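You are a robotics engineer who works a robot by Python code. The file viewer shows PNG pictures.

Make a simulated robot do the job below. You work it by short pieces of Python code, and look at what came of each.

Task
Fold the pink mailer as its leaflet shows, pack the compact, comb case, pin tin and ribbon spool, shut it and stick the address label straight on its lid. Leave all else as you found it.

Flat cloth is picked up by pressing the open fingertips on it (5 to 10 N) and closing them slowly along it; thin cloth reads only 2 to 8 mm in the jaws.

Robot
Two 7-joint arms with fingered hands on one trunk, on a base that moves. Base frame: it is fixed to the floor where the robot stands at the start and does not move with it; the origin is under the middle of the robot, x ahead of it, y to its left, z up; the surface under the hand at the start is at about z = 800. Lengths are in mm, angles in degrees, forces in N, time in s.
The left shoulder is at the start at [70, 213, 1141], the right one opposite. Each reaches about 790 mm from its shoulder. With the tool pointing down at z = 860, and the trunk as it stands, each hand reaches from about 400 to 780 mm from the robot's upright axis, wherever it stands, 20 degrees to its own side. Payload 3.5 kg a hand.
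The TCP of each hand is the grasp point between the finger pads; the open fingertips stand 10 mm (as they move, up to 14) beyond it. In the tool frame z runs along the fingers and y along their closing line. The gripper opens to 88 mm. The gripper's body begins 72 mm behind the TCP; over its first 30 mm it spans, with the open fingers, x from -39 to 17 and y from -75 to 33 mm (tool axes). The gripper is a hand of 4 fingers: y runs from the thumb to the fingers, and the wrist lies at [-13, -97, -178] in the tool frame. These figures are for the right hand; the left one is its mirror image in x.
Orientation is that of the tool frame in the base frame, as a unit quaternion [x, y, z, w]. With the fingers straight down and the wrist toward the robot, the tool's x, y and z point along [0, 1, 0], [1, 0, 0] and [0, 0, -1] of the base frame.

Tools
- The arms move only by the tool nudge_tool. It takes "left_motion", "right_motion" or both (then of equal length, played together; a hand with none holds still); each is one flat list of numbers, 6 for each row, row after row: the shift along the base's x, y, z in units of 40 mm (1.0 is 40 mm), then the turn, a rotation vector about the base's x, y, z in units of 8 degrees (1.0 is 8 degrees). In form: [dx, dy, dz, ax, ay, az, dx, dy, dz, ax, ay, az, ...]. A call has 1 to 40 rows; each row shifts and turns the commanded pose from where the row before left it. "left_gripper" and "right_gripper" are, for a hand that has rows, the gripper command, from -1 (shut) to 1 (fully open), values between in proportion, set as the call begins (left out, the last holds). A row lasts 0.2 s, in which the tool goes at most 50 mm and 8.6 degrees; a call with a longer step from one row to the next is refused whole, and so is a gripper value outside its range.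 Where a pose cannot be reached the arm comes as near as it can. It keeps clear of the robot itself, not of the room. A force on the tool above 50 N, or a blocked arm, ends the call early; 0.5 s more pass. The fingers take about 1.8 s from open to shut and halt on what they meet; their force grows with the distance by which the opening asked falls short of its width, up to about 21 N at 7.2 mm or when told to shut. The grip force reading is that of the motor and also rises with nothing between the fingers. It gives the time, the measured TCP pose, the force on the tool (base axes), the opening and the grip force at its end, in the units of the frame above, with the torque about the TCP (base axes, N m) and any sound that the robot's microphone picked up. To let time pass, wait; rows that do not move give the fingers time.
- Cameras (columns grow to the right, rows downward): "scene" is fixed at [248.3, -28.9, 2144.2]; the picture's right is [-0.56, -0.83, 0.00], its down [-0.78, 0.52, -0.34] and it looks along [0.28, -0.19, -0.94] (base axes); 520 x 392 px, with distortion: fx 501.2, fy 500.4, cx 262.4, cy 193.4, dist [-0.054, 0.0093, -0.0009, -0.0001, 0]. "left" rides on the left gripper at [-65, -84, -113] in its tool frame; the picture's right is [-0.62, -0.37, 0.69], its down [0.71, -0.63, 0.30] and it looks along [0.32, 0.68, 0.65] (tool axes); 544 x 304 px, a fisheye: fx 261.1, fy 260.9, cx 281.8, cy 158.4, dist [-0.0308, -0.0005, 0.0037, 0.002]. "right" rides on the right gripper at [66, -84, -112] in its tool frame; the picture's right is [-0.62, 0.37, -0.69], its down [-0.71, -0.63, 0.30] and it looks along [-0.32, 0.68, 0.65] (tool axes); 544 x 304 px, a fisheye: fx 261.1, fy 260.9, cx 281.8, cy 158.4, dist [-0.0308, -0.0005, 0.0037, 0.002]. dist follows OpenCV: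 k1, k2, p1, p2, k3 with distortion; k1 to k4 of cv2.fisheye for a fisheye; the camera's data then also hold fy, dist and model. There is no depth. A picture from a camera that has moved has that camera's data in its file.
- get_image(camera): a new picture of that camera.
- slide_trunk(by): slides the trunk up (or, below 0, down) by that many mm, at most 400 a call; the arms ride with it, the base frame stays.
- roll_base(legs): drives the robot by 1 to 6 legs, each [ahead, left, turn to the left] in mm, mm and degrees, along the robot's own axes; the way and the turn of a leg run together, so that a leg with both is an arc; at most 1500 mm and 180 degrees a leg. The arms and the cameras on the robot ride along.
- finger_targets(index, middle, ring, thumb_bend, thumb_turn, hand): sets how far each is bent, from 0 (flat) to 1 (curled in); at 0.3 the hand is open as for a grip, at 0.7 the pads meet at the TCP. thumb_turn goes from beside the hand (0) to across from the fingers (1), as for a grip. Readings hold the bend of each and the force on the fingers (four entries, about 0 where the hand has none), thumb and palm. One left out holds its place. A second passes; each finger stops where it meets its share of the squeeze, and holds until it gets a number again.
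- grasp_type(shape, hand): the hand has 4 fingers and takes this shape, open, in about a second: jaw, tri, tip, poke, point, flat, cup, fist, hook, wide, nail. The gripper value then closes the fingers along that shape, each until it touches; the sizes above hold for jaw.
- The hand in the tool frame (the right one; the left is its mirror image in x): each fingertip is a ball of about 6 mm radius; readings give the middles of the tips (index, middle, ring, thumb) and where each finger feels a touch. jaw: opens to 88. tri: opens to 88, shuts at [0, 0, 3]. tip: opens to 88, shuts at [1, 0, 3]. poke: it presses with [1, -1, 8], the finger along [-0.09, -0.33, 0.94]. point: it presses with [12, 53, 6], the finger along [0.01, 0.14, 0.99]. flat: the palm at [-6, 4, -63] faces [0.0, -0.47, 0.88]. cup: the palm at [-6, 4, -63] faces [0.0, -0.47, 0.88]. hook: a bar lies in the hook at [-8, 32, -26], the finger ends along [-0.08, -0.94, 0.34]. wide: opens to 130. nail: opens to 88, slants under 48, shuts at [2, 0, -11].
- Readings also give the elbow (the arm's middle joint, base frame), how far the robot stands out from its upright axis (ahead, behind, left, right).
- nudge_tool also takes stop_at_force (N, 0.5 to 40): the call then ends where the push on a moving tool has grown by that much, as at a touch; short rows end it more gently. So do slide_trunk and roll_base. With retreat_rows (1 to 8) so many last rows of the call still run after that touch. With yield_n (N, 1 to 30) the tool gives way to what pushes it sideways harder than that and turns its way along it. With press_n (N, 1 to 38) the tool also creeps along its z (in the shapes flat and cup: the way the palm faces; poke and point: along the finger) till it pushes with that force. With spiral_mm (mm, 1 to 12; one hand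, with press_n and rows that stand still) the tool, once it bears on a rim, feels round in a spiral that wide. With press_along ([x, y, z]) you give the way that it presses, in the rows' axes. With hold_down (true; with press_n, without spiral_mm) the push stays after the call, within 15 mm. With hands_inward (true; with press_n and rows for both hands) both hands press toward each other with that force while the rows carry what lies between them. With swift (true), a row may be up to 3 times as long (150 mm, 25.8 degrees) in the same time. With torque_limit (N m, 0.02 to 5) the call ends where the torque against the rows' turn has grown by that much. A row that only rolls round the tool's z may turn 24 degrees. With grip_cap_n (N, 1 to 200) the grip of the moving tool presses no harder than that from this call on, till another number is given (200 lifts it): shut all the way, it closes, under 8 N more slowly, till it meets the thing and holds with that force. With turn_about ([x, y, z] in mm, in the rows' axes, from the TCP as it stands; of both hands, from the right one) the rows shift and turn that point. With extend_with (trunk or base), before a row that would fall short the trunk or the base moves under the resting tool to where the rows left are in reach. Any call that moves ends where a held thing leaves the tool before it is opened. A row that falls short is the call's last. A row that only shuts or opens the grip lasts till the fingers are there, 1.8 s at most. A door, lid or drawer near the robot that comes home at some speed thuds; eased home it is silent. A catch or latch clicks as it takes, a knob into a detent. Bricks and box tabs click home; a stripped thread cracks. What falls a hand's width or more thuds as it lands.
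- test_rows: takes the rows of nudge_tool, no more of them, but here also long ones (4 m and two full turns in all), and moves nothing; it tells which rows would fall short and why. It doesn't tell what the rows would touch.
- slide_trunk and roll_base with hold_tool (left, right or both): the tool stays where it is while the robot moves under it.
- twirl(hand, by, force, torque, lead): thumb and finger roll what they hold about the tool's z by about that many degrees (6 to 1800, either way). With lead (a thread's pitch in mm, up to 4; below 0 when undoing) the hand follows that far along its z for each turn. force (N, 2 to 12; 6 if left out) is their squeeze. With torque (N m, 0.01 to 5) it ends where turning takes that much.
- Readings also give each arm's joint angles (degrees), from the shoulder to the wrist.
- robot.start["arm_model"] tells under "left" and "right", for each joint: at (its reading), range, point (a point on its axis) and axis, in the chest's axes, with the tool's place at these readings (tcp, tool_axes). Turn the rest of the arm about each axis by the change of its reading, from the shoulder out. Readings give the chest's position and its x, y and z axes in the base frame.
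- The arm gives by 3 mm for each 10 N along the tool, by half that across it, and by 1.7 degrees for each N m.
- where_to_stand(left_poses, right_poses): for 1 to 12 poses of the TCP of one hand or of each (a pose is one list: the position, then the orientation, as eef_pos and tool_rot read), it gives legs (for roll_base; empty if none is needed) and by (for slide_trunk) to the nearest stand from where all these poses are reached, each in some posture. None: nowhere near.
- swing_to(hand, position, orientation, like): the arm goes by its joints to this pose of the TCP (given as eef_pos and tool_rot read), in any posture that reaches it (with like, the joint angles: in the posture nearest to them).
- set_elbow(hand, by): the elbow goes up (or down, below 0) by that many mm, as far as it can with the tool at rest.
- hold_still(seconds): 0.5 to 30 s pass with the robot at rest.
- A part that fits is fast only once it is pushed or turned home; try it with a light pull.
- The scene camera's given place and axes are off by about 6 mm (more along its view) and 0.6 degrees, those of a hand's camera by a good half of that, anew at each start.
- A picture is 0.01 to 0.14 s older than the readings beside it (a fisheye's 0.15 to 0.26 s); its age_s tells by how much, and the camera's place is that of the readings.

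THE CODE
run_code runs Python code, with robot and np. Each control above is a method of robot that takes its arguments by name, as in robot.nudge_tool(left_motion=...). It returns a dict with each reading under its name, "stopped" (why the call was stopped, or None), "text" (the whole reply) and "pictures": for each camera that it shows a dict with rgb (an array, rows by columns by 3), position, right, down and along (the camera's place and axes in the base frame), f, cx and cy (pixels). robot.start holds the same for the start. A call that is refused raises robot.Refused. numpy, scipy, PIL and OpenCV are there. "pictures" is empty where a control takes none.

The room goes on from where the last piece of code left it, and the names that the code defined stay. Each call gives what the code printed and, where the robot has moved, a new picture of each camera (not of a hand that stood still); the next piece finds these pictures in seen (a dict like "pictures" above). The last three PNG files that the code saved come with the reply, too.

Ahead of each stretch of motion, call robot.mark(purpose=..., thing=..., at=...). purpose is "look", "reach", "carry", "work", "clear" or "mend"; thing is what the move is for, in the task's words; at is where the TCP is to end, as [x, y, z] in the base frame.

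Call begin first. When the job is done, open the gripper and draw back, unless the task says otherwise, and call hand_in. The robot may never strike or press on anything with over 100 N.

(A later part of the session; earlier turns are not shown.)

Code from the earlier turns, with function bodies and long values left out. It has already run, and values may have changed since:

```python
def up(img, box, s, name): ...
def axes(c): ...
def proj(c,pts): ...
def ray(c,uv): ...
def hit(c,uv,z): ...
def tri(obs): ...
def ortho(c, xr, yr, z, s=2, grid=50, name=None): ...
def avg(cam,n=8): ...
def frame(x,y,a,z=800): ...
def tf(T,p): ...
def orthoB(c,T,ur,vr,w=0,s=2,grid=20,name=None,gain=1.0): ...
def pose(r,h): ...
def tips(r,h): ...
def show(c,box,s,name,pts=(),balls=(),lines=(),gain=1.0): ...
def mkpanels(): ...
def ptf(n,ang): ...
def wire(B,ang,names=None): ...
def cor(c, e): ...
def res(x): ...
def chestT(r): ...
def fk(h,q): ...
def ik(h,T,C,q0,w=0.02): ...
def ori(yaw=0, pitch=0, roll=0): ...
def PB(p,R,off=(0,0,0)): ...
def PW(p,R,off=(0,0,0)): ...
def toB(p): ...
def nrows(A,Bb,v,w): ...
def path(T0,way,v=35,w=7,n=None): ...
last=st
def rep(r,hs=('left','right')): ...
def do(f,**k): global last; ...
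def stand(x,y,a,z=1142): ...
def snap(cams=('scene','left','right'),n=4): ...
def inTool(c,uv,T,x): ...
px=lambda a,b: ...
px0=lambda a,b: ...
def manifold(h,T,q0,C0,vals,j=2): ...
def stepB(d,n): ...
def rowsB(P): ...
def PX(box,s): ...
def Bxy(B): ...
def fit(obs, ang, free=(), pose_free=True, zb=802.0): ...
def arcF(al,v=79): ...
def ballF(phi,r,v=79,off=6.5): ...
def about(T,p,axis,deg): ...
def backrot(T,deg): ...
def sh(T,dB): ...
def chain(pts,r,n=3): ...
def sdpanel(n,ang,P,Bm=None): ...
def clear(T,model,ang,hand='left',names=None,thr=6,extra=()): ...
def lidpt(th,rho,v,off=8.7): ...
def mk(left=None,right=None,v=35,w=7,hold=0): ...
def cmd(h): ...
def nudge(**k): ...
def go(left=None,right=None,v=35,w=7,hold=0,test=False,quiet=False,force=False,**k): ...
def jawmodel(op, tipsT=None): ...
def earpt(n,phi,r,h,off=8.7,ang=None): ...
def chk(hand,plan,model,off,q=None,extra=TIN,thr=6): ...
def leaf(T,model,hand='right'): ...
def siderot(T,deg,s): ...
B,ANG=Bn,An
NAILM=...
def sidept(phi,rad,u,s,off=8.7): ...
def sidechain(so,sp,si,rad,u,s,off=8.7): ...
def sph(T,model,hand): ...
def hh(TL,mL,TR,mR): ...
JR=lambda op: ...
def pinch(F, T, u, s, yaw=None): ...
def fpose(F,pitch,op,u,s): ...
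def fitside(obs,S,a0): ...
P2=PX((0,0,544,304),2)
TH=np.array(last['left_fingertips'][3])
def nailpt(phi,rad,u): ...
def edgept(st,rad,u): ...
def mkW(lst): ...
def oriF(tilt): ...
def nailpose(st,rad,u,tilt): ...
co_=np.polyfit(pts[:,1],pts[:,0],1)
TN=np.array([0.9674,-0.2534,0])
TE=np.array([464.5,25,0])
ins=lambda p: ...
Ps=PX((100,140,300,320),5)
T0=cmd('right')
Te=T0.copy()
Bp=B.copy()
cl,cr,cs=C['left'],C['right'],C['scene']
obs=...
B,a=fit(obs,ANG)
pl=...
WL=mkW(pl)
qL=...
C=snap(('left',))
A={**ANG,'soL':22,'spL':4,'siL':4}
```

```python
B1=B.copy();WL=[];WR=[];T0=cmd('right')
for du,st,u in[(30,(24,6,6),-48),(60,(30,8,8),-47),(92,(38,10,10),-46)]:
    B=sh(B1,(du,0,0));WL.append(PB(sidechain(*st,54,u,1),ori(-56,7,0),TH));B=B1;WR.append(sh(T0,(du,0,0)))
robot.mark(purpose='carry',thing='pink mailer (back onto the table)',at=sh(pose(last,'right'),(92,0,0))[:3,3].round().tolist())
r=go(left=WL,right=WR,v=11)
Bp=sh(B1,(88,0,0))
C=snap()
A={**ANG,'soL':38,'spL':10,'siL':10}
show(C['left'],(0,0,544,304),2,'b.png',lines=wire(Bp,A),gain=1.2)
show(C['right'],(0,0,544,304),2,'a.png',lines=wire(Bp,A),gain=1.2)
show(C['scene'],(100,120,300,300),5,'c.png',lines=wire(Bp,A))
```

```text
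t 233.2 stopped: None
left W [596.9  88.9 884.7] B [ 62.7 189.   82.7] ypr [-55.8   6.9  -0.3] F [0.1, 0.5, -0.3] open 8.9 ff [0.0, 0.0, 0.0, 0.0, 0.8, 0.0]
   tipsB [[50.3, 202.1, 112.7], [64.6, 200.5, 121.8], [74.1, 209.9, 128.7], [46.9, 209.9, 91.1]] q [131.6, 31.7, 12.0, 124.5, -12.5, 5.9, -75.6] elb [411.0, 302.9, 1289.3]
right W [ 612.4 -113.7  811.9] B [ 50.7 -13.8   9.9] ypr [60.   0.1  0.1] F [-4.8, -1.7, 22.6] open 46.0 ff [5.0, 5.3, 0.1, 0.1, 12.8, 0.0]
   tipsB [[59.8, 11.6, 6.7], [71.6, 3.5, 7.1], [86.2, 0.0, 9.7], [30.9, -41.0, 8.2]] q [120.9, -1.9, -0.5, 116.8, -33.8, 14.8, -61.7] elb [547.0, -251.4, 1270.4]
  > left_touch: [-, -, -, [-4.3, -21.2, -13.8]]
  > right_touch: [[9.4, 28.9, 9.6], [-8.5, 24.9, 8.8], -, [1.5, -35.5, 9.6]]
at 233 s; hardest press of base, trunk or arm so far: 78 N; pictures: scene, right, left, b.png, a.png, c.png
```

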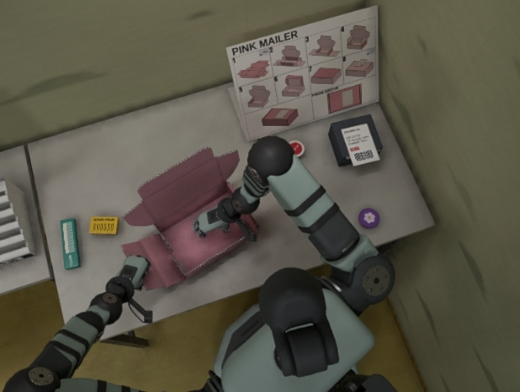

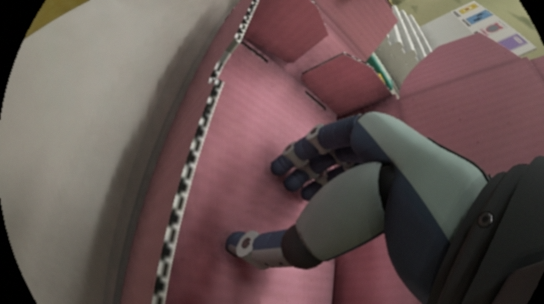

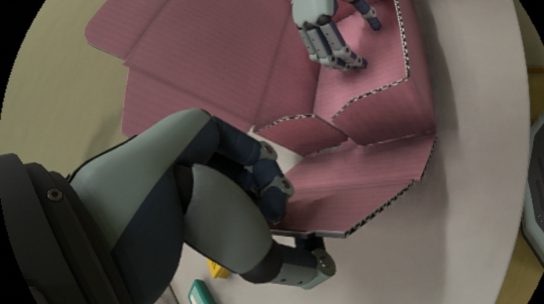

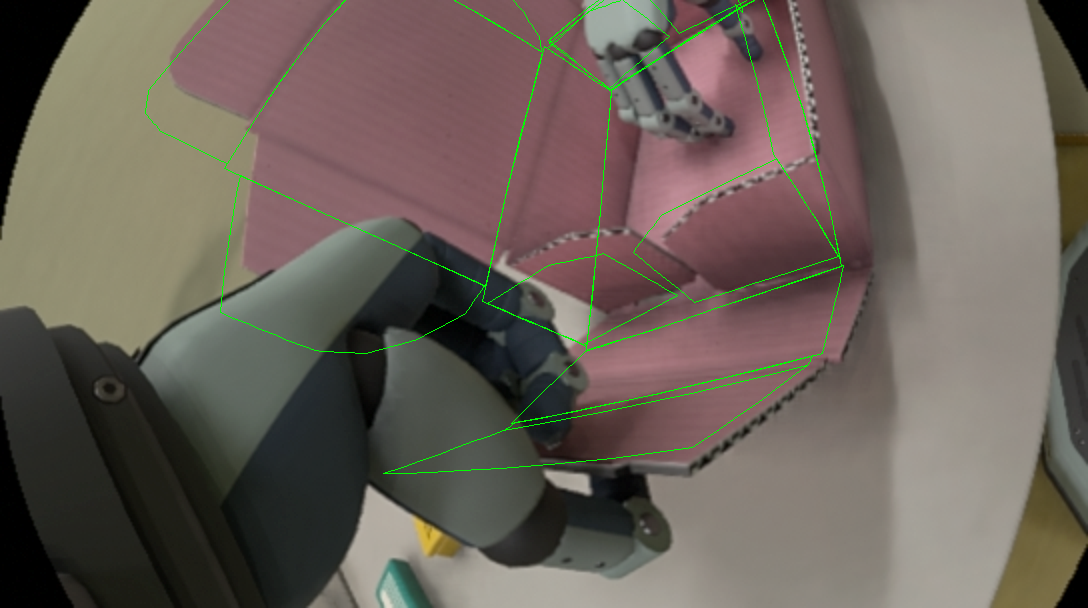

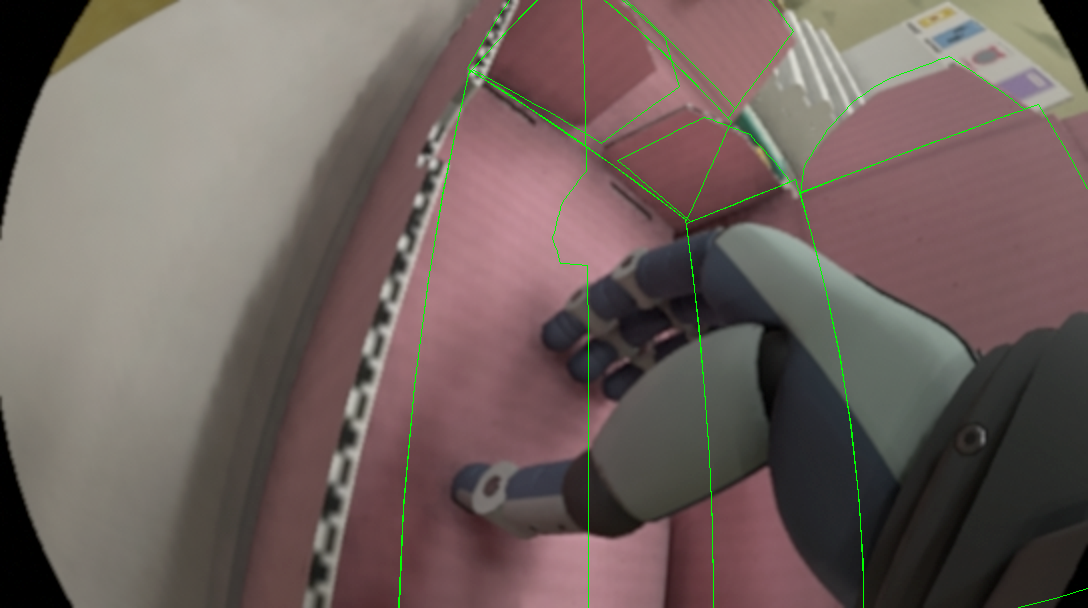

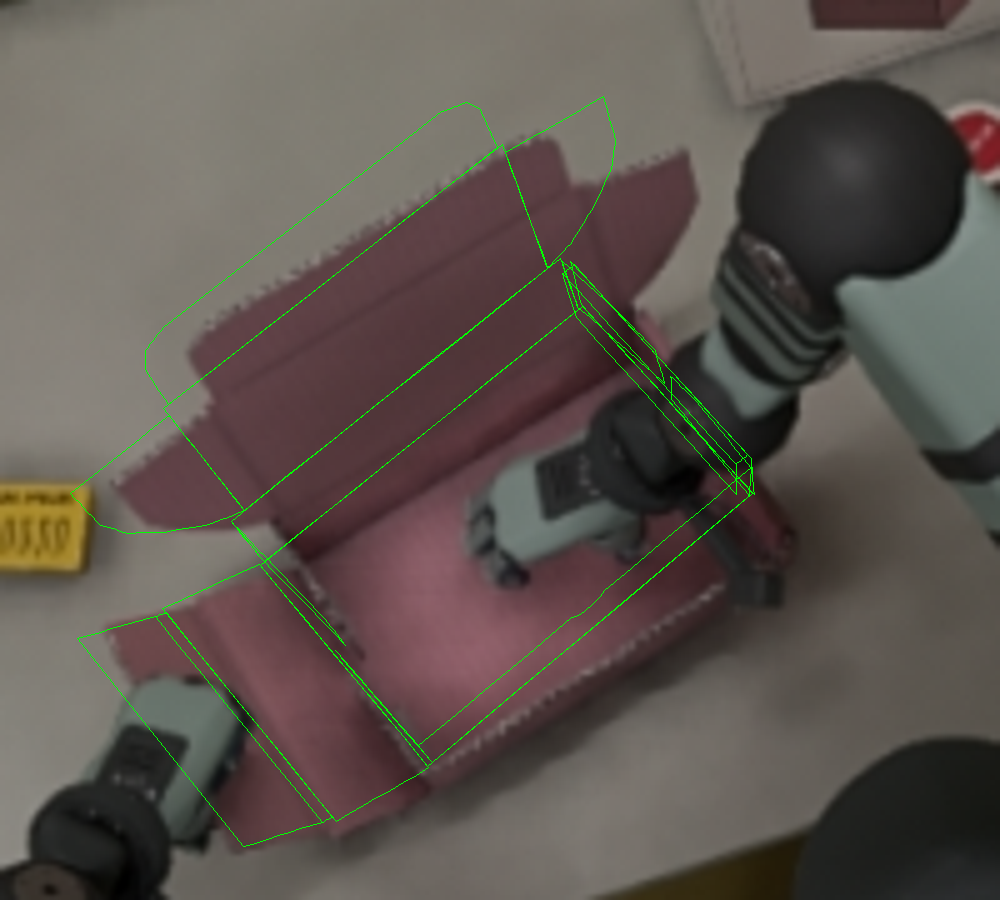

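```python
cl,cr,cs=C['left'],C['right'],C['scene'];Ps=PX((100,120,300,300),5)
B=frame(620,-105,0,802.)
obs=[(cl,P2(690,466),'siL',(-70.5,259.5)),(cl,P2(839,361),'soL',(-76,186)),(cl,P2(870,268),'base',(-76,117)),(cl,P2(607,313),'base',(75,114)),(cl,P2(816,156),'front',(-144.5,114)),
(cr,P2(674,235),'base',(75,114)),(cr,P2(668,560),'base',((75,-100),(75,100))),(cs,Ps(103,627),'siL',(70.5,259.5)),(cs,Ps(793,560),'base',(-77,-118)),(cs,Ps(575,185),'lid',(289,-105)),(cl,P2(250,121),'lid',(289,105))]
B,a=fit(obs,{**ANG,'soL':38,'spL':10,'siL':10},free=('soL','siL','front','lid'))
show(cl,(0,0,544,304),2,'b.png',lines=wire(B,a),gain=1.2)
show(cs,(100,120,300,300),5,'c.png',lines=wire(B,a))
rep(last)
```

```text
pose [ 619.5 -102.3    0. ] {'soL': 38.8, 'siL': 8.8, 'front': 85.1, 'lid': 0.3} res [-0.5  0.2 -0.4  0.3  1.1 -0.4 -0.1  1.4 -0.6 -2.3 -0.1 -0.5  0.5 -0.3
 -1.3  0.9  0.1  1.5  0.4 -1.7  0.5]
t 233.2 stopped: None
left W [596.9  88.9 884.7] B [-22.6 191.2  82.7] ypr [-48.1   6.9  -0.3] F [0.1, 0.5, -0.3] open 8.9 ff [0.0, 0.0, 0.0, 0.0, 0.8, 0.0]
   tipsB [[-36.7, 202.5, 112.7], [-22.2, 202.8, 121.8], [-14.0, 213.4, 128.7], [-41.0, 209.8, 91.1]] q [131.6, 31.7, 12.0, 124.5, -12.5, 5.9, -75.6] elb [411.0, 302.9, 1289.3]
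right W [ 612.4 -113.7  811.9] B [ -7.1 -11.4   9.9] ypr [67.7  0.1  0.1] F [-4.8, -1.7, 22.6] open 46.0 ff [5.0, 5.3, 0.1, 0.1, 12.8, 0.0]
   tipsB [[-1.6, 15.0, 6.7], [11.2, 8.6, 7.1], [26.2, 7.1, 9.7], [-23.1, -41.0, 8.2]] q [120.9, -1.9, -0.5, 116.8, -33.8, 14.8, -61.7] elb [547.0, -251.4, 1270.4]
  > left_touch: [-, -, -, [-4.3, -21.2, -13.8]]
  > right_touch: [[9.4, 28.9, 9.6], [-8.5, 24.9, 8.8], -, [1.5, -35.5, 9.6]]
at 233 s; hardest press of base, trunk or arm so far: 78 N; pictures: b.png, c.png
```

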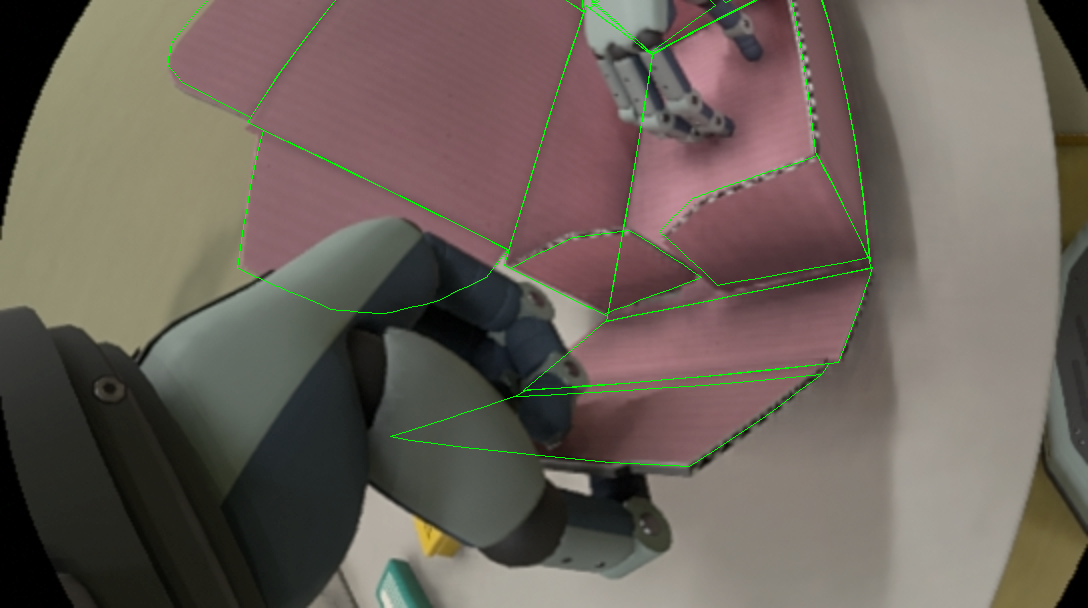

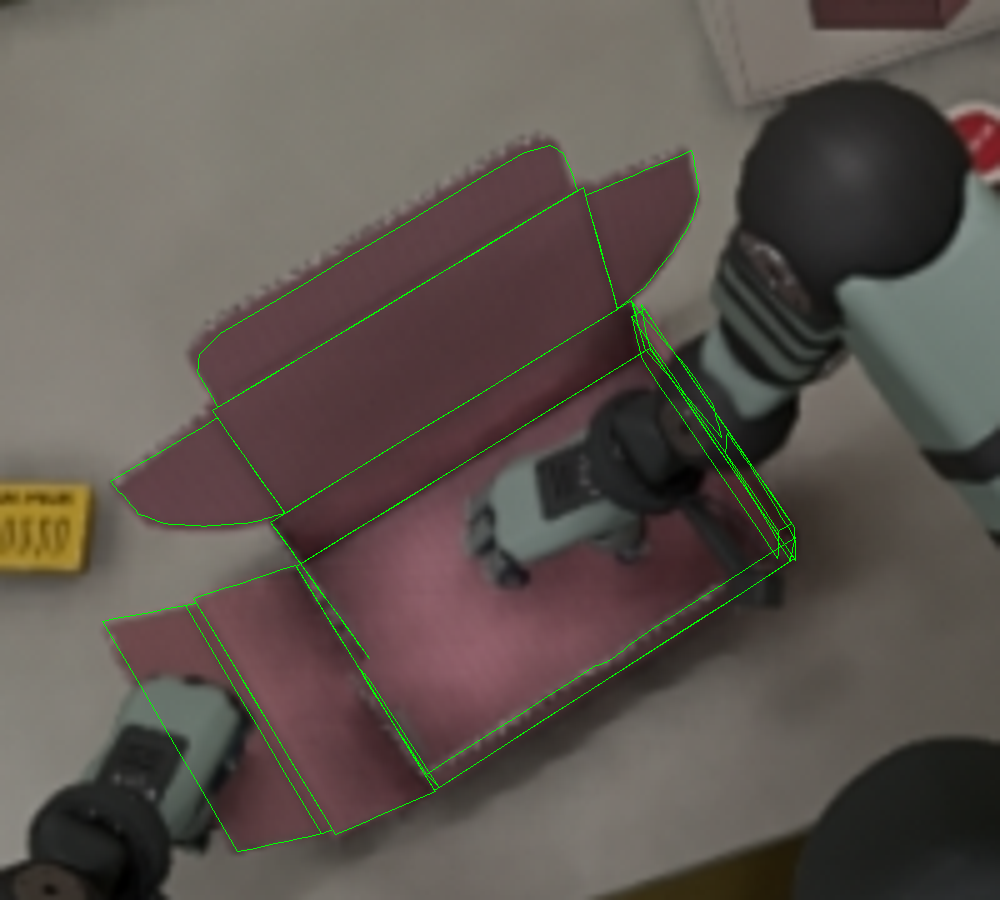

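```python
ANG.update(front=85.1,lid=0.3,feL=85)
TRn=pose(last,'right');qL=np.array(last['left_joint angles']);WL=[]
for st,rad,u,o in[((50,11,11),54,-42,(-48,7,0)),((62,14,14),54,-43,(-48,7,0)),((71,19,19),53,-45,(-48,7,0)),((79,24,24),51,-47,(-48,7,0)),((86,30,30),49,-49,(-48,7,0)),((90,37,37),44,-51,(-48,7,0)),((90,44,44),40,-52,(-48,7,0))]:
    p=sidechain(*st,rad,u,1);T=PB(p,ori(*o),TH);qL,e,pp=ik('left',T,chestT(last),qL);WL.append(T);A={**ANG,'soL':st[0],'spL':st[1],'siL':st[2]}
    print(st,p.round(),qL.round(),round(e,1),clear(T,NAILM,A,'left',thr=8),hh(T,NAILM,TRn,jawmodel(45)),clear(TRn,jawmodel(45),A,'right',names=['siL'],thr=25))
for F,p_,op in[((195,135),24,56),((165,118),24,56),((100,116),20,56),((61,77),16,56),((69,42),0,44),((98,14),-4,14)]:
    T=fpose(F,p_,op,-15,1);qL,e,pp=ik('left',T,chestT(last),qL);print(F,T[:3,3].round(),qL.round(),round(e,1),pp[3].round(),pp[5].round(),hh(T,jawmodel(op),TRn,jawmodel(45)))
```

```text
(50, 11, 11) [-42. 188. 109.] [134.  28.  15. 126. -10.   8. -71.] 0.0 ['thumb/siL:-1o', 'fist/siL:1i'] 133.6 ['index/table:2', 'middle/table:2', 'ring/table:5', 'thumb/table:3']
(62, 14, 14) [-43. 158. 123.] [135.  24.  19. 128.  -8.  11. -64.] 0.0 ['thumb/siL:-1o', 'fist/siL:1i'] 113.7 ['index/table:2', 'middle/table:2', 'ring/table:5', 'thumb/table:3']
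(71, 19, 19) [-45. 129. 126.] [135.  20.  23. 128.  -7.  14. -59.] 0.0 ['thumb/siL:-1o', 'fist/siL:2i'] 92.9 ['index/table:2', 'middle/table:2', 'ring/table:5', 'thumb/table:3']
(79, 24, 24) [-47. 103. 122.] [133.  15.  27. 128.  -5.  17. -55.] 0.0 ['thumb/siL:-2o', 'fist/siL:2o'] 72.5 ['index/table:2', 'middle/table:2', 'ring/table:5', 'thumb/table:3']
(86, 30, 30) [-49.  81. 111.] [131.  11.  29. 127.  -4.  20. -52.] 0.0 ['thumb/siL:-2o', 'fist/siL:3o'] 50.9 ['index/table:2', 'middle/table:2', 'ring/table:5', 'thumb/table:3']
(90, 37, 37) [-51.  71.  96.] [128.   9.  30. 126.  -4.  23. -51.] 0.0 ['thumb/siL:-3o', 'fist/siL:6o'] 34.1 ['index/table:2', 'middle/table:2', 'ring/table:5', 'thumb/table:3']
(90, 44, 44) [-52.  70.  85.] [125.   9.  29. 125.  -5.  24. -53.] 0.0 ['thumb/siL:-3o'] 27.2 ['index/table:2', 'middle/table:2', 'ring/table:5', 'thumb/table:3', 'palm/siL:24i']
(195, 135) [604. 125. 925.] [121.  38.  12.  94. -37. -51. -93.] 0.0 [ 412.  334. 1239.] [ 617.  285. 1048.] 176.9
(165, 118) [604.  95. 908.] [118.  35.  14.  96. -36. -45. -94.] 0.0 [ 428.  321. 1233.] [ 617.  255. 1031.] 143.1
(100, 116) [604.  30. 908.] [120.  26.  18. 102. -31. -34. -92.] 0.0 [ 450.  283. 1253.] [ 617.  182. 1042.] 82.0
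(61, 77) [604.  -8. 872.] [115.  19.  20. 101. -28. -27. -92.] 0.0 [ 475.  248. 1240.] [ 617.  134. 1016.] 32.5
(69, 42) [604.  -5. 846.] [119.   7.  19. 102. -18. -21. -88.] 0.0 [ 484.  194. 1264.] [ 617.   92. 1024.] 34.3
(98, 14) [604.   8. 819.] [117.   5.  17. 100. -16. -20. -89.] 0.0 [ 492.  184. 1252.] [ 617.   93. 1003.] 45.4
at 233 s; hardest press of base, trunk or arm so far: 78 N; pictures: none, as the robot has not moved
```

```python
robot.mark(purpose='work',thing='left side wall of the pink mailer',at=WL[-1][:3,3].round().tolist())
r=nudge(right_motion=[0]*6,press_n=24,hold_down=True)
r=go(left=WL,v=15)
C=snap(('left','right'))
A={**ANG,'soL':90,'spL':44,'siL':44}
show(C['left'],(0,0,544,304),2,'b.png',lines=wire(B,A),gain=1.2)
show(C['right'],(0,0,544,304),2,'a.png',lines=wire(B,A),gain=1.2)
```

```text
t 236.4 stopped: None
left W [584.7 -50.  877.3] B [-34.8  52.3  75.3] ypr [-48.4   7.1   0.4] F [1.4, 0.0, 2.2] open 8.0 ff [0.0, 0.0, 0.0, 0.1, 2.4, 0.0]
   tipsB [[-49.1, 63.7, 106.2], [-34.8, 63.7, 114.5], [-26.7, 74.3, 121.5], [-51.6, 72.0, 83.8]] q [125.9, 8.8, 28.9, 126.1, -5.9, 25.1, -53.5] elb [471.5, 190.1, 1290.4]
  > left_touch: [-, -, -, [-2.9, -22.3, -5.9]]
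  > right_touch: [[8.6, 28.3, 8.8], [-7.7, 26.1, 9.1], -, [1.7, -36.3, 9.5]]
at 236 s; hardest press of base, trunk or arm so far: 78 N; pictures: scene, left, b.png, a.png
```

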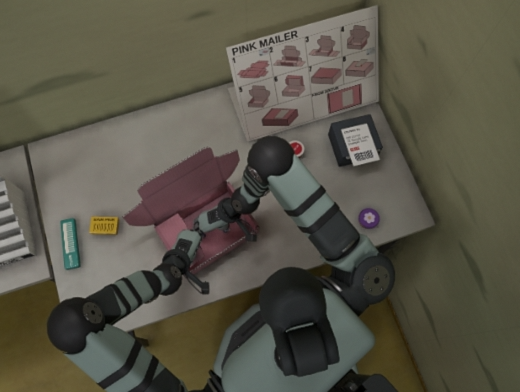

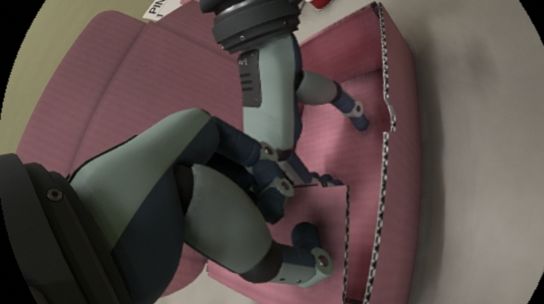

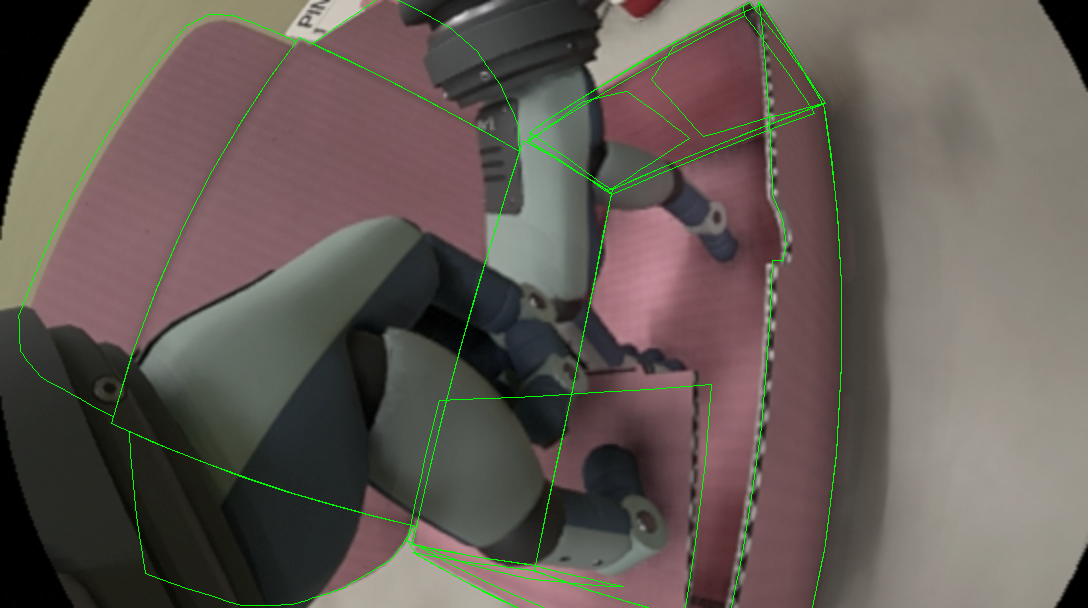

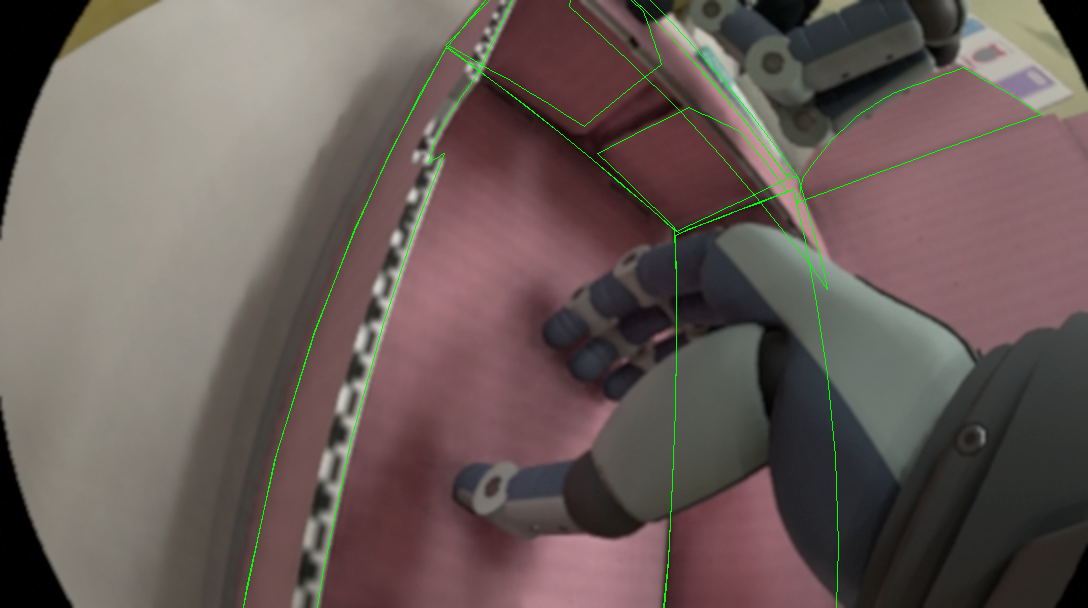

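```python
WL=mkW([((-50,88,113),(-52,8,0)),((-45,125,132),(-60,11,0)),((-35,172,135),(-72,16,0)),((-22,225,122),(-85,21,0)),((-14,255,102),(-90,23,0))])
robot.mark(purpose='reach',thing='left side wall of the pink mailer',at=WL[-1][:3,3].round().tolist())
r=go(left=WL,v=24,quiet=True)
C=snap(('left','right','scene'))
A={**ANG,'soL':59,'spL':14,'siL':14}
show(C['left'],(0,0,544,304),2,'b.png',lines=wire(B,A),gain=1.2)
show(C['right'],(200,0,500,150),3,'a.png',lines=wire(B,A),gain=1.2)
show(C['scene'],(110,190,210,290),8,'c.png',lines=wire(B,A))
rep(last);print(clear(pose(last,'left'),jawmodel(88),A,'left',thr=40))
```

```text
t 239.0 stopped: None
left W [608.7 124.  900.3] B [-10.8 226.3  98.3] ypr [-90.3  23.    0.8] F [0.5, -1.0, -0.5] open 8.7 ff [0.1, 0.1, 0.1, 0.0, 0.1, 0.0]
   tipsB [[-15.5, 251.1, 121.9], [-3.4, 245.2, 133.7], [9.6, 249.5, 139.9], [-12.4, 254.1, 99.2]] q [117.2, 38.2, 14.1, 92.8, -34.0, -49.7, -97.1] elb [421.7, 330.1, 1227.3]
right W [ 612.7 -113.9  811.7] B [ -6.8 -11.6   9.7] ypr [67.8 -0.   0. ] F [-4.1, -2.0, 23.7] open 46.2 ff [6.2, 4.8, 0.0, 0.0, 11.7, 0.0]
   tipsB [[-1.9, 16.8, 6.2], [11.4, 9.0, 6.6], [26.4, 7.0, 9.5], [-22.5, -40.8, 7.6]] q [120.9, -2.0, -0.5, 116.9, -33.6, 15.0, -61.7] elb [544.9, -249.2, 1270.4]
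  > right_touch: [[8.5, 28.7, 9.2], [-7.7, 25.1, 8.0], -, [2.9, -36.6, 9.4]]
['index/siL:15o', 'middle/siL:15o', 'ring/siL:16o']
at 239 s; hardest press of base, trunk or arm so far: 78 N; pictures: scene, left, b.png, a.png, c.png
```

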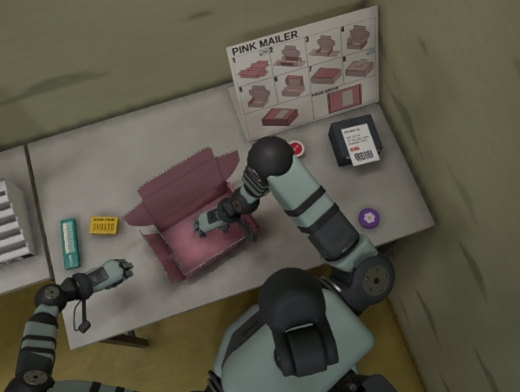

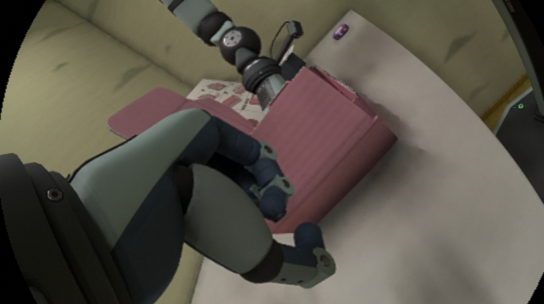

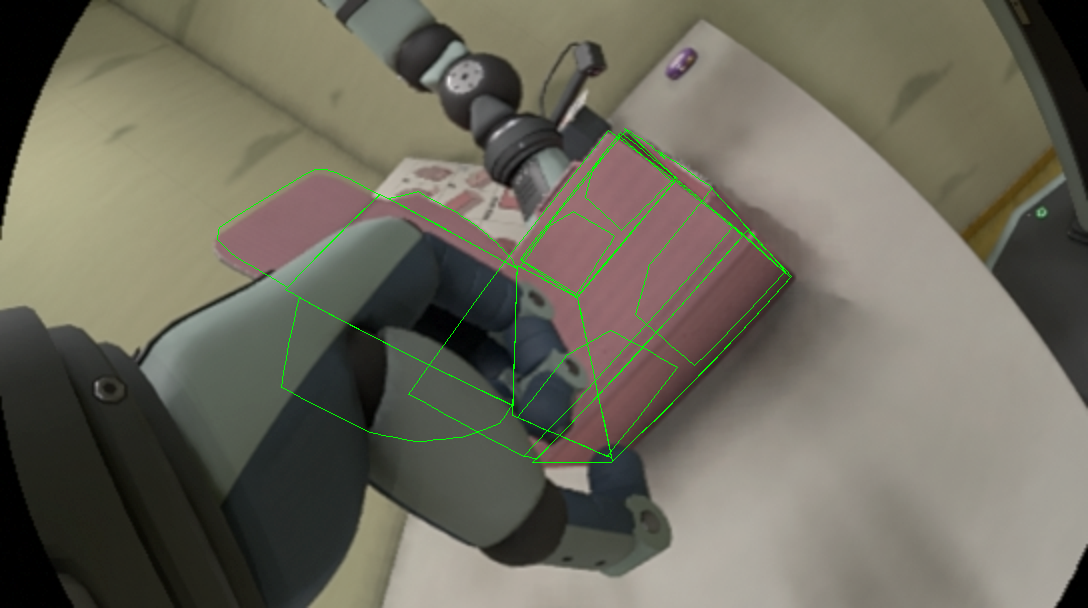

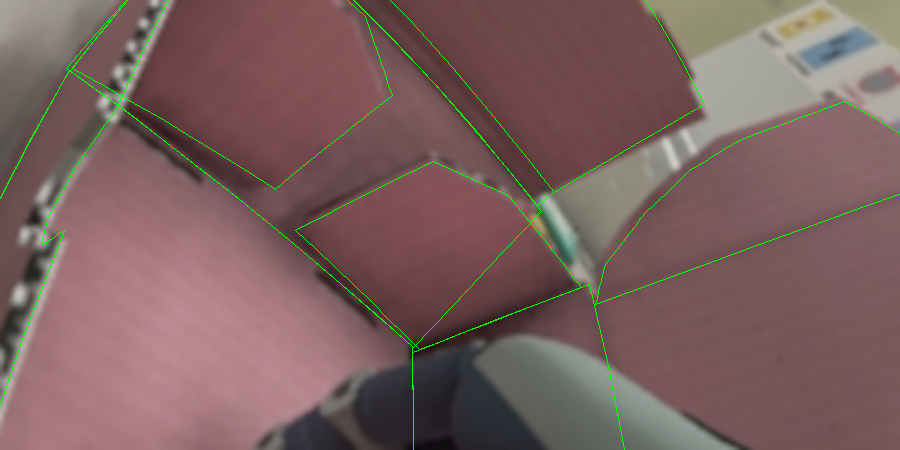

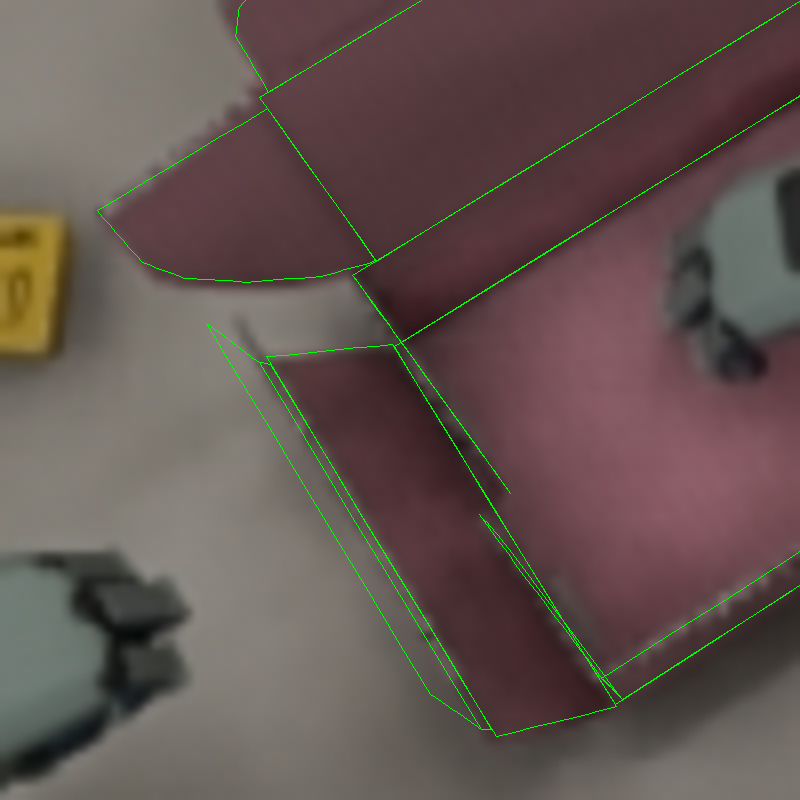

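```python
r=do(robot.grasp_type,shape='jaw',hand='left')
WL=[fpose(F,p,56,-13,1) for F,p in[((170,116),22),((130,119),20),((100,115),20),((80,106),20),((67,93),19),((61,77),16)]]
robot.mark(purpose='work',thing='left side wall of the pink mailer',at=WL[-1][:3,3].round().tolist())
r=go(left=WL,v=12,left_gripper=2*56/88-1)
C=snap(('left','right'))
A={**ANG,'soL':90,'spL':47,'siL':47}
show(C['left'],(0,0,544,304),2,'b.png',lines=wire(B,A),gain=1.2)
show(C['right'],(200,0,500,150),3,'a.png',lines=wire(B,A),gain=1.2)
```

```text
t 243.2 stopped: None
left W [605.2  -5.2 871.5] B [-14.3  97.1  69.5] ypr [-89.9  16.3  -0.7] F [-0.2, 0.7, 1.4] open 55.7 ff [0.1, 1.6, 0.0, 0.0, 0.0, 0.1]
   tipsB [[-19.3, 64.2, 76.6], [-5.8, 63.7, 76.5], [8.8, 64.3, 79.3], [-14.3, 130.0, 57.3]] q [115.0, 20.8, 21.9, 101.4, -26.0, -27.8, -93.1] elb [472.5, 256.3, 1237.2]
  > left_touch: [-, [11.3, 32.9, 10.0], -, -]
  > right_touch: [[9.3, 28.4, 9.2], [-8.1, 26.2, 8.9], -, [3.1, -36.0, 9.4]]
at 243 s; hardest press of base, trunk or arm so far: 78 N; pictures: scene, left, b.png, a.png
```

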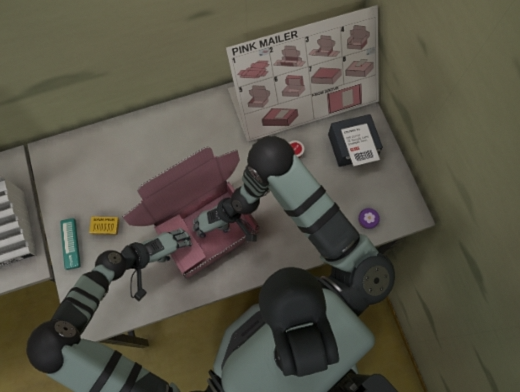

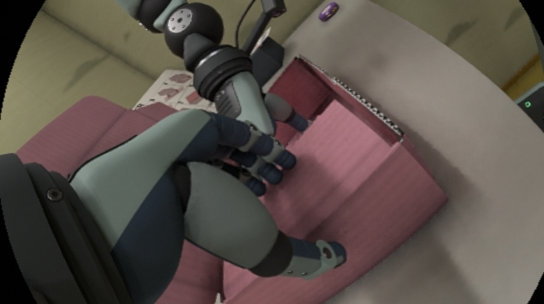

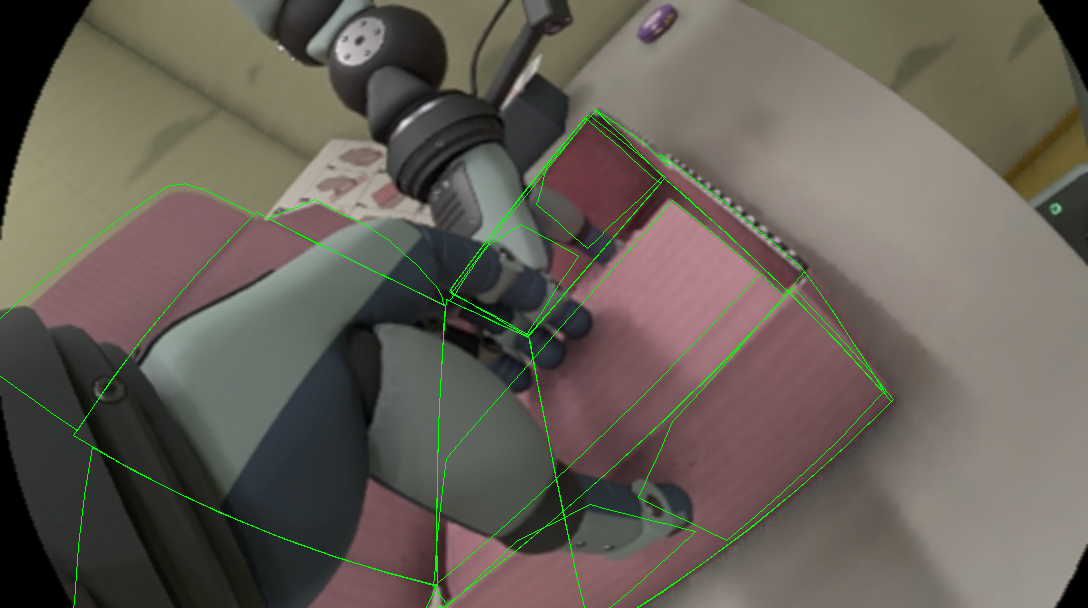

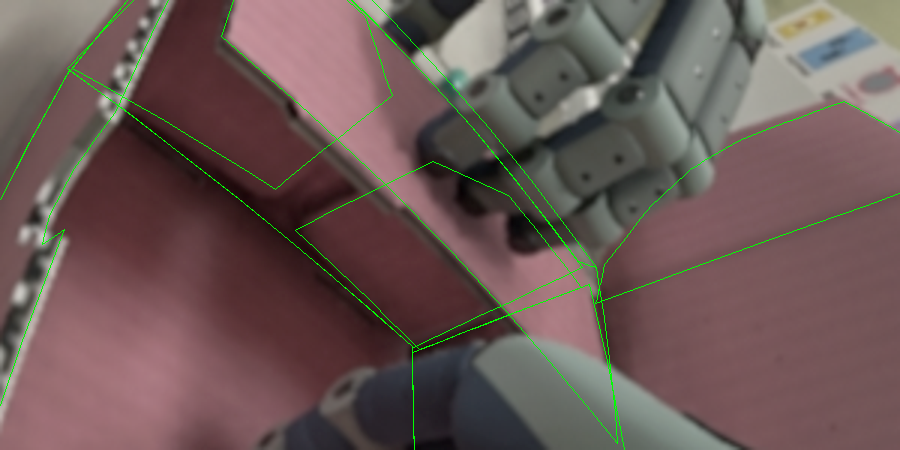

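```python
WL=[pinch(F,T_,-13,1)[0] for F,T_ in[((68,70),(124,56)),((68,54),(124,48)),((71,38),(125,36)),((74,22),(128,23))]]
robot.mark(purpose='work',thing='left inner wall of the pink mailer',at=WL[-1][:3,3].round().tolist())
r=go(left=WL,v=8,w=4,left_gripper=2*43/88-1)
C=snap(('right',))
show(C['right'],(200,0,420,150),4,'a.png',gain=1.3)
print(toB(cmd('left')[:3,3]))
```

```text
t 245.1 stopped: None
left W [607.2  -3.  828.6] B [-12.3  99.3  26.6] ypr [-90.   -1.3   0.5] F [0.5, 0.1, 2.2] open 38.6 ff [0.4, 0.0, 1.5, 0.0, 0.4, 0.0]
   tipsB [[-18.0, 73.8, 23.5], [-3.4, 73.7, 22.6], [11.2, 77.0, 26.1], [-12.6, 125.0, 26.4]] q [117.1, 7.9, 20.0, 100.9, -15.2, -20.1, -89.8] elb [492.3, 193.2, 1250.0]
  > left_touch: [[-4.5, 20.8, 5.4], -, [23.4, 18.4, 2.8], [0.6, -19.4, 2.6]]
  > right_touch: [[8.5, 28.8, 8.5], [-8.0, 27.1, 8.9], -, [3.1, -35.2, 8.8]]
[-13.00043835 100.96283746  24.5       ]
at 246 s; hardest press of base, trunk or arm so far: 78 N; pictures: scene, left, a.png
```

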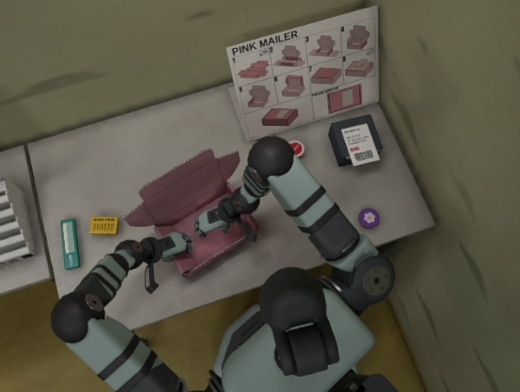

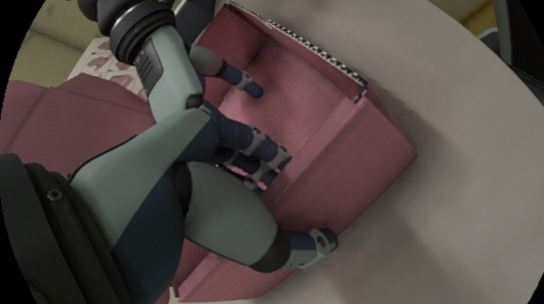

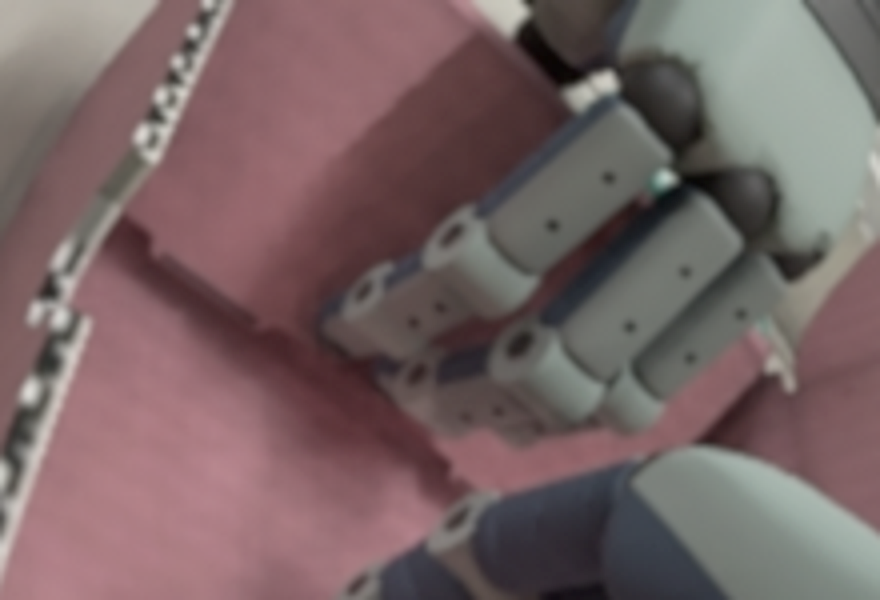

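```python
WL=[PB((-12,105,17),ori(-90,-3,0)),PB((-12,111,16.5),ori(-90,-4,0)),PB((-12,116.5,17.5),ori(-90,-4,0))]
robot.mark(purpose='work',thing='left inner wall of the pink mailer',at=WL[-1][:3,3].round().tolist())
r=go(left=WL,v=7,w=4,hold=6,left_gripper=-1)
print([l for l in r['text'].split('\n') if not l.startswith(('left_','right_'))])
C=snap(('right',))
show(C['right'],(200,0,420,150),4,'a.png',gain=1.3,lines=wire(B,{**ANG,'soL':90,'spL':90,'siL':90},['siL','base']))
```

```text
t 247.9 stopped: None
left W [607.3  12.3 820. ] B [-12.2 114.6  18. ] ypr [-89.9  -4.2   0.2] F [0.3, 2.0, -0.2] open 18.0 ff [8.1, 1.0, 0.1, 0.1, 11.2, 0.0]
   tipsB [[-17.5, 104.6, 14.6], [-3.2, 103.8, 16.3], [10.5, 99.8, 17.4], [-12.0, 121.1, 18.2]] q [117.1, 7.2, 18.3, 100.8, -13.9, -20.0, -90.3] elb [492.8, 191.2, 1253.1]
  > left_mean force: [0.81, -5.52, 0.71]
  > left_touch: [[-5.4, 6.4, 1.9], [9.0, 6.6, 0.8], -, [0.3, -2.7, 0.4]]
  > right_mean force: [-4.78, 0.13, 23.12]
  > right_touch: [[8.5, 29.7, 8.7], [-8.2, 26.0, 9.0], -, [3.3, -35.1, 8.4]]
['clock: 247.9', "left joints allow a turn about the tool's z of: [90.0, -150.0]", 'trunk travel left (down, up): [-707.0, 133.0]', 'robot x, y, heading: [180.2, -90.9, 7.7]', 'stands out: [499.0, 265.0, 300.0, 267.0]', 'chest position: [182.3, -93.9, 1142.4]', 'chest axes: [[0.9909, 0.1345, -0.0005], [-0.1345, 0.9909, -0.0004], [0.0004, 0.0004, 1.0]]', 'hardest press of base, trunk or arm so far: 78 N', 'stops so far: 1']
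at 248 s; hardest press of base, trunk or arm so far: 78 N; pictures: scene, left, a.png
```

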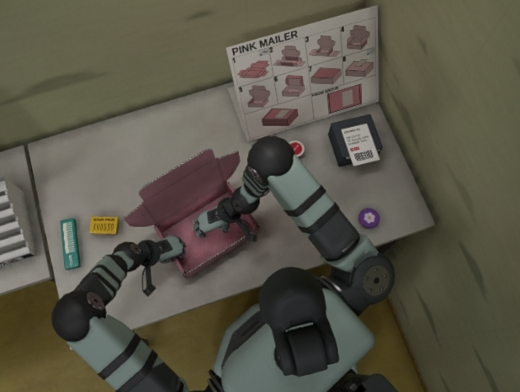

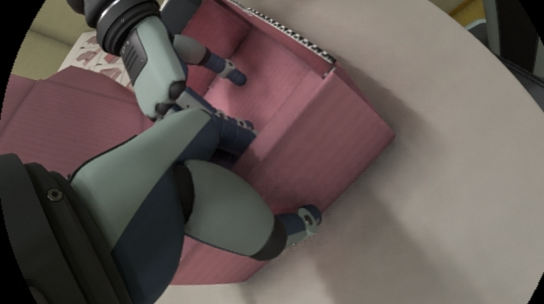

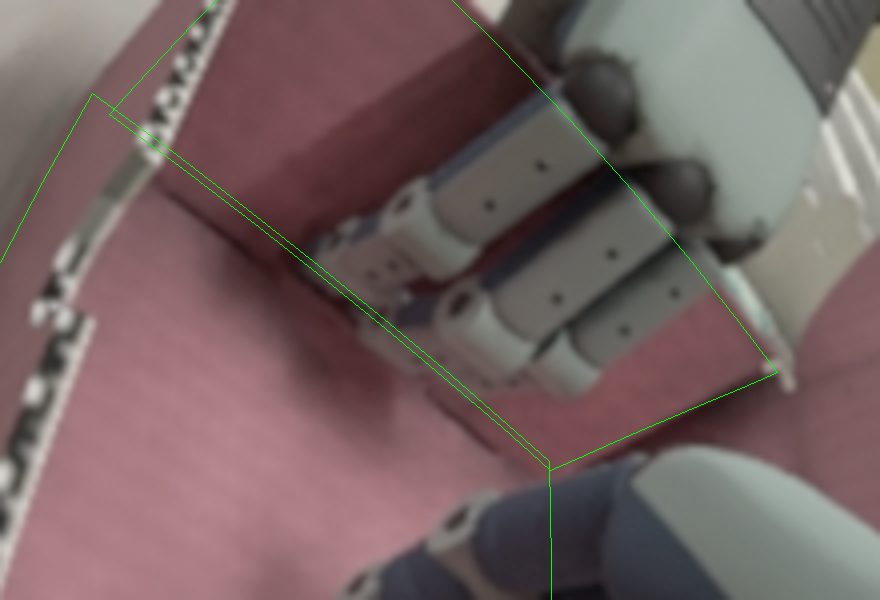

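```python
rep(do(robot.hold_still,seconds=0.5),('left',)) if False else None
r=nudge(left_motion=stepB((0,4,1),4)+[0]*18,stop_at_force=14);rep(r,('left',))
print([l for l in r['text'].split('\n') if not l.startswith(('left_','right_'))])
C=snap(('right',))
show(C['right'],(200,0,420,150),4,'a.png',gain=1.3,lines=wire(B,{**ANG,'soL':90,'spL':90,'siL':90},['siL','base']))
```

```text
t 249.7 stopped: None
left W [607.9  14.9 820.7] B [-11.6 117.2  18.7] ypr [-90.   -3.8   0.1] F [1.1, -3.6, 0.1] open 9.5 ff [12.8, 5.7, 1.0, 0.0, 15.2, 0.0]
   tipsB [[-19.9, 106.8, 15.2], [-2.7, 106.2, 16.6], [11.3, 105.8, 19.4], [-13.3, 122.1, 18.8]] q [117.1, 7.6, 18.1, 100.6, -14.5, -20.6, -90.6] elb [489.5, 192.7, 1251.7]
  > left_mean force: [-0.97, -4.02, 0.57]
  > left_touch: [[-7.8, 6.9, 3.5], [9.0, 7.5, 1.7], [23.1, 6.9, -0.9], [-0.6, -1.9, 1.7]]
  > right_mean force: [-4.44, -0.22, 24.42]
  > right_touch: [[9.0, 30.0, 8.6], [-7.9, 25.9, 9.2], -, [2.3, -35.0, 8.7]]
['clock: 249.7', "left joints allow a turn about the tool's z of: [90.0, -150.0]", 'trunk travel left (down, up): [-707.0, 133.0]', 'robot x, y, heading: [180.2, -91.1, 7.7]', 'stands out: [500.0, 265.0, 302.0, 268.0]', 'chest position: [182.7, -94.5, 1142.2]', 'chest axes: [[0.991, 0.1339, -0.0002], [-0.1339, 0.991, 0.0002], [0.0002, -0.0002, 1.0]]', 'hardest press of base, trunk or arm so far: 78 N', 'stops so far: 1']
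at 250 s; hardest press of base, trunk or arm so far: 78 N; pictures: scene, left, a.png
```

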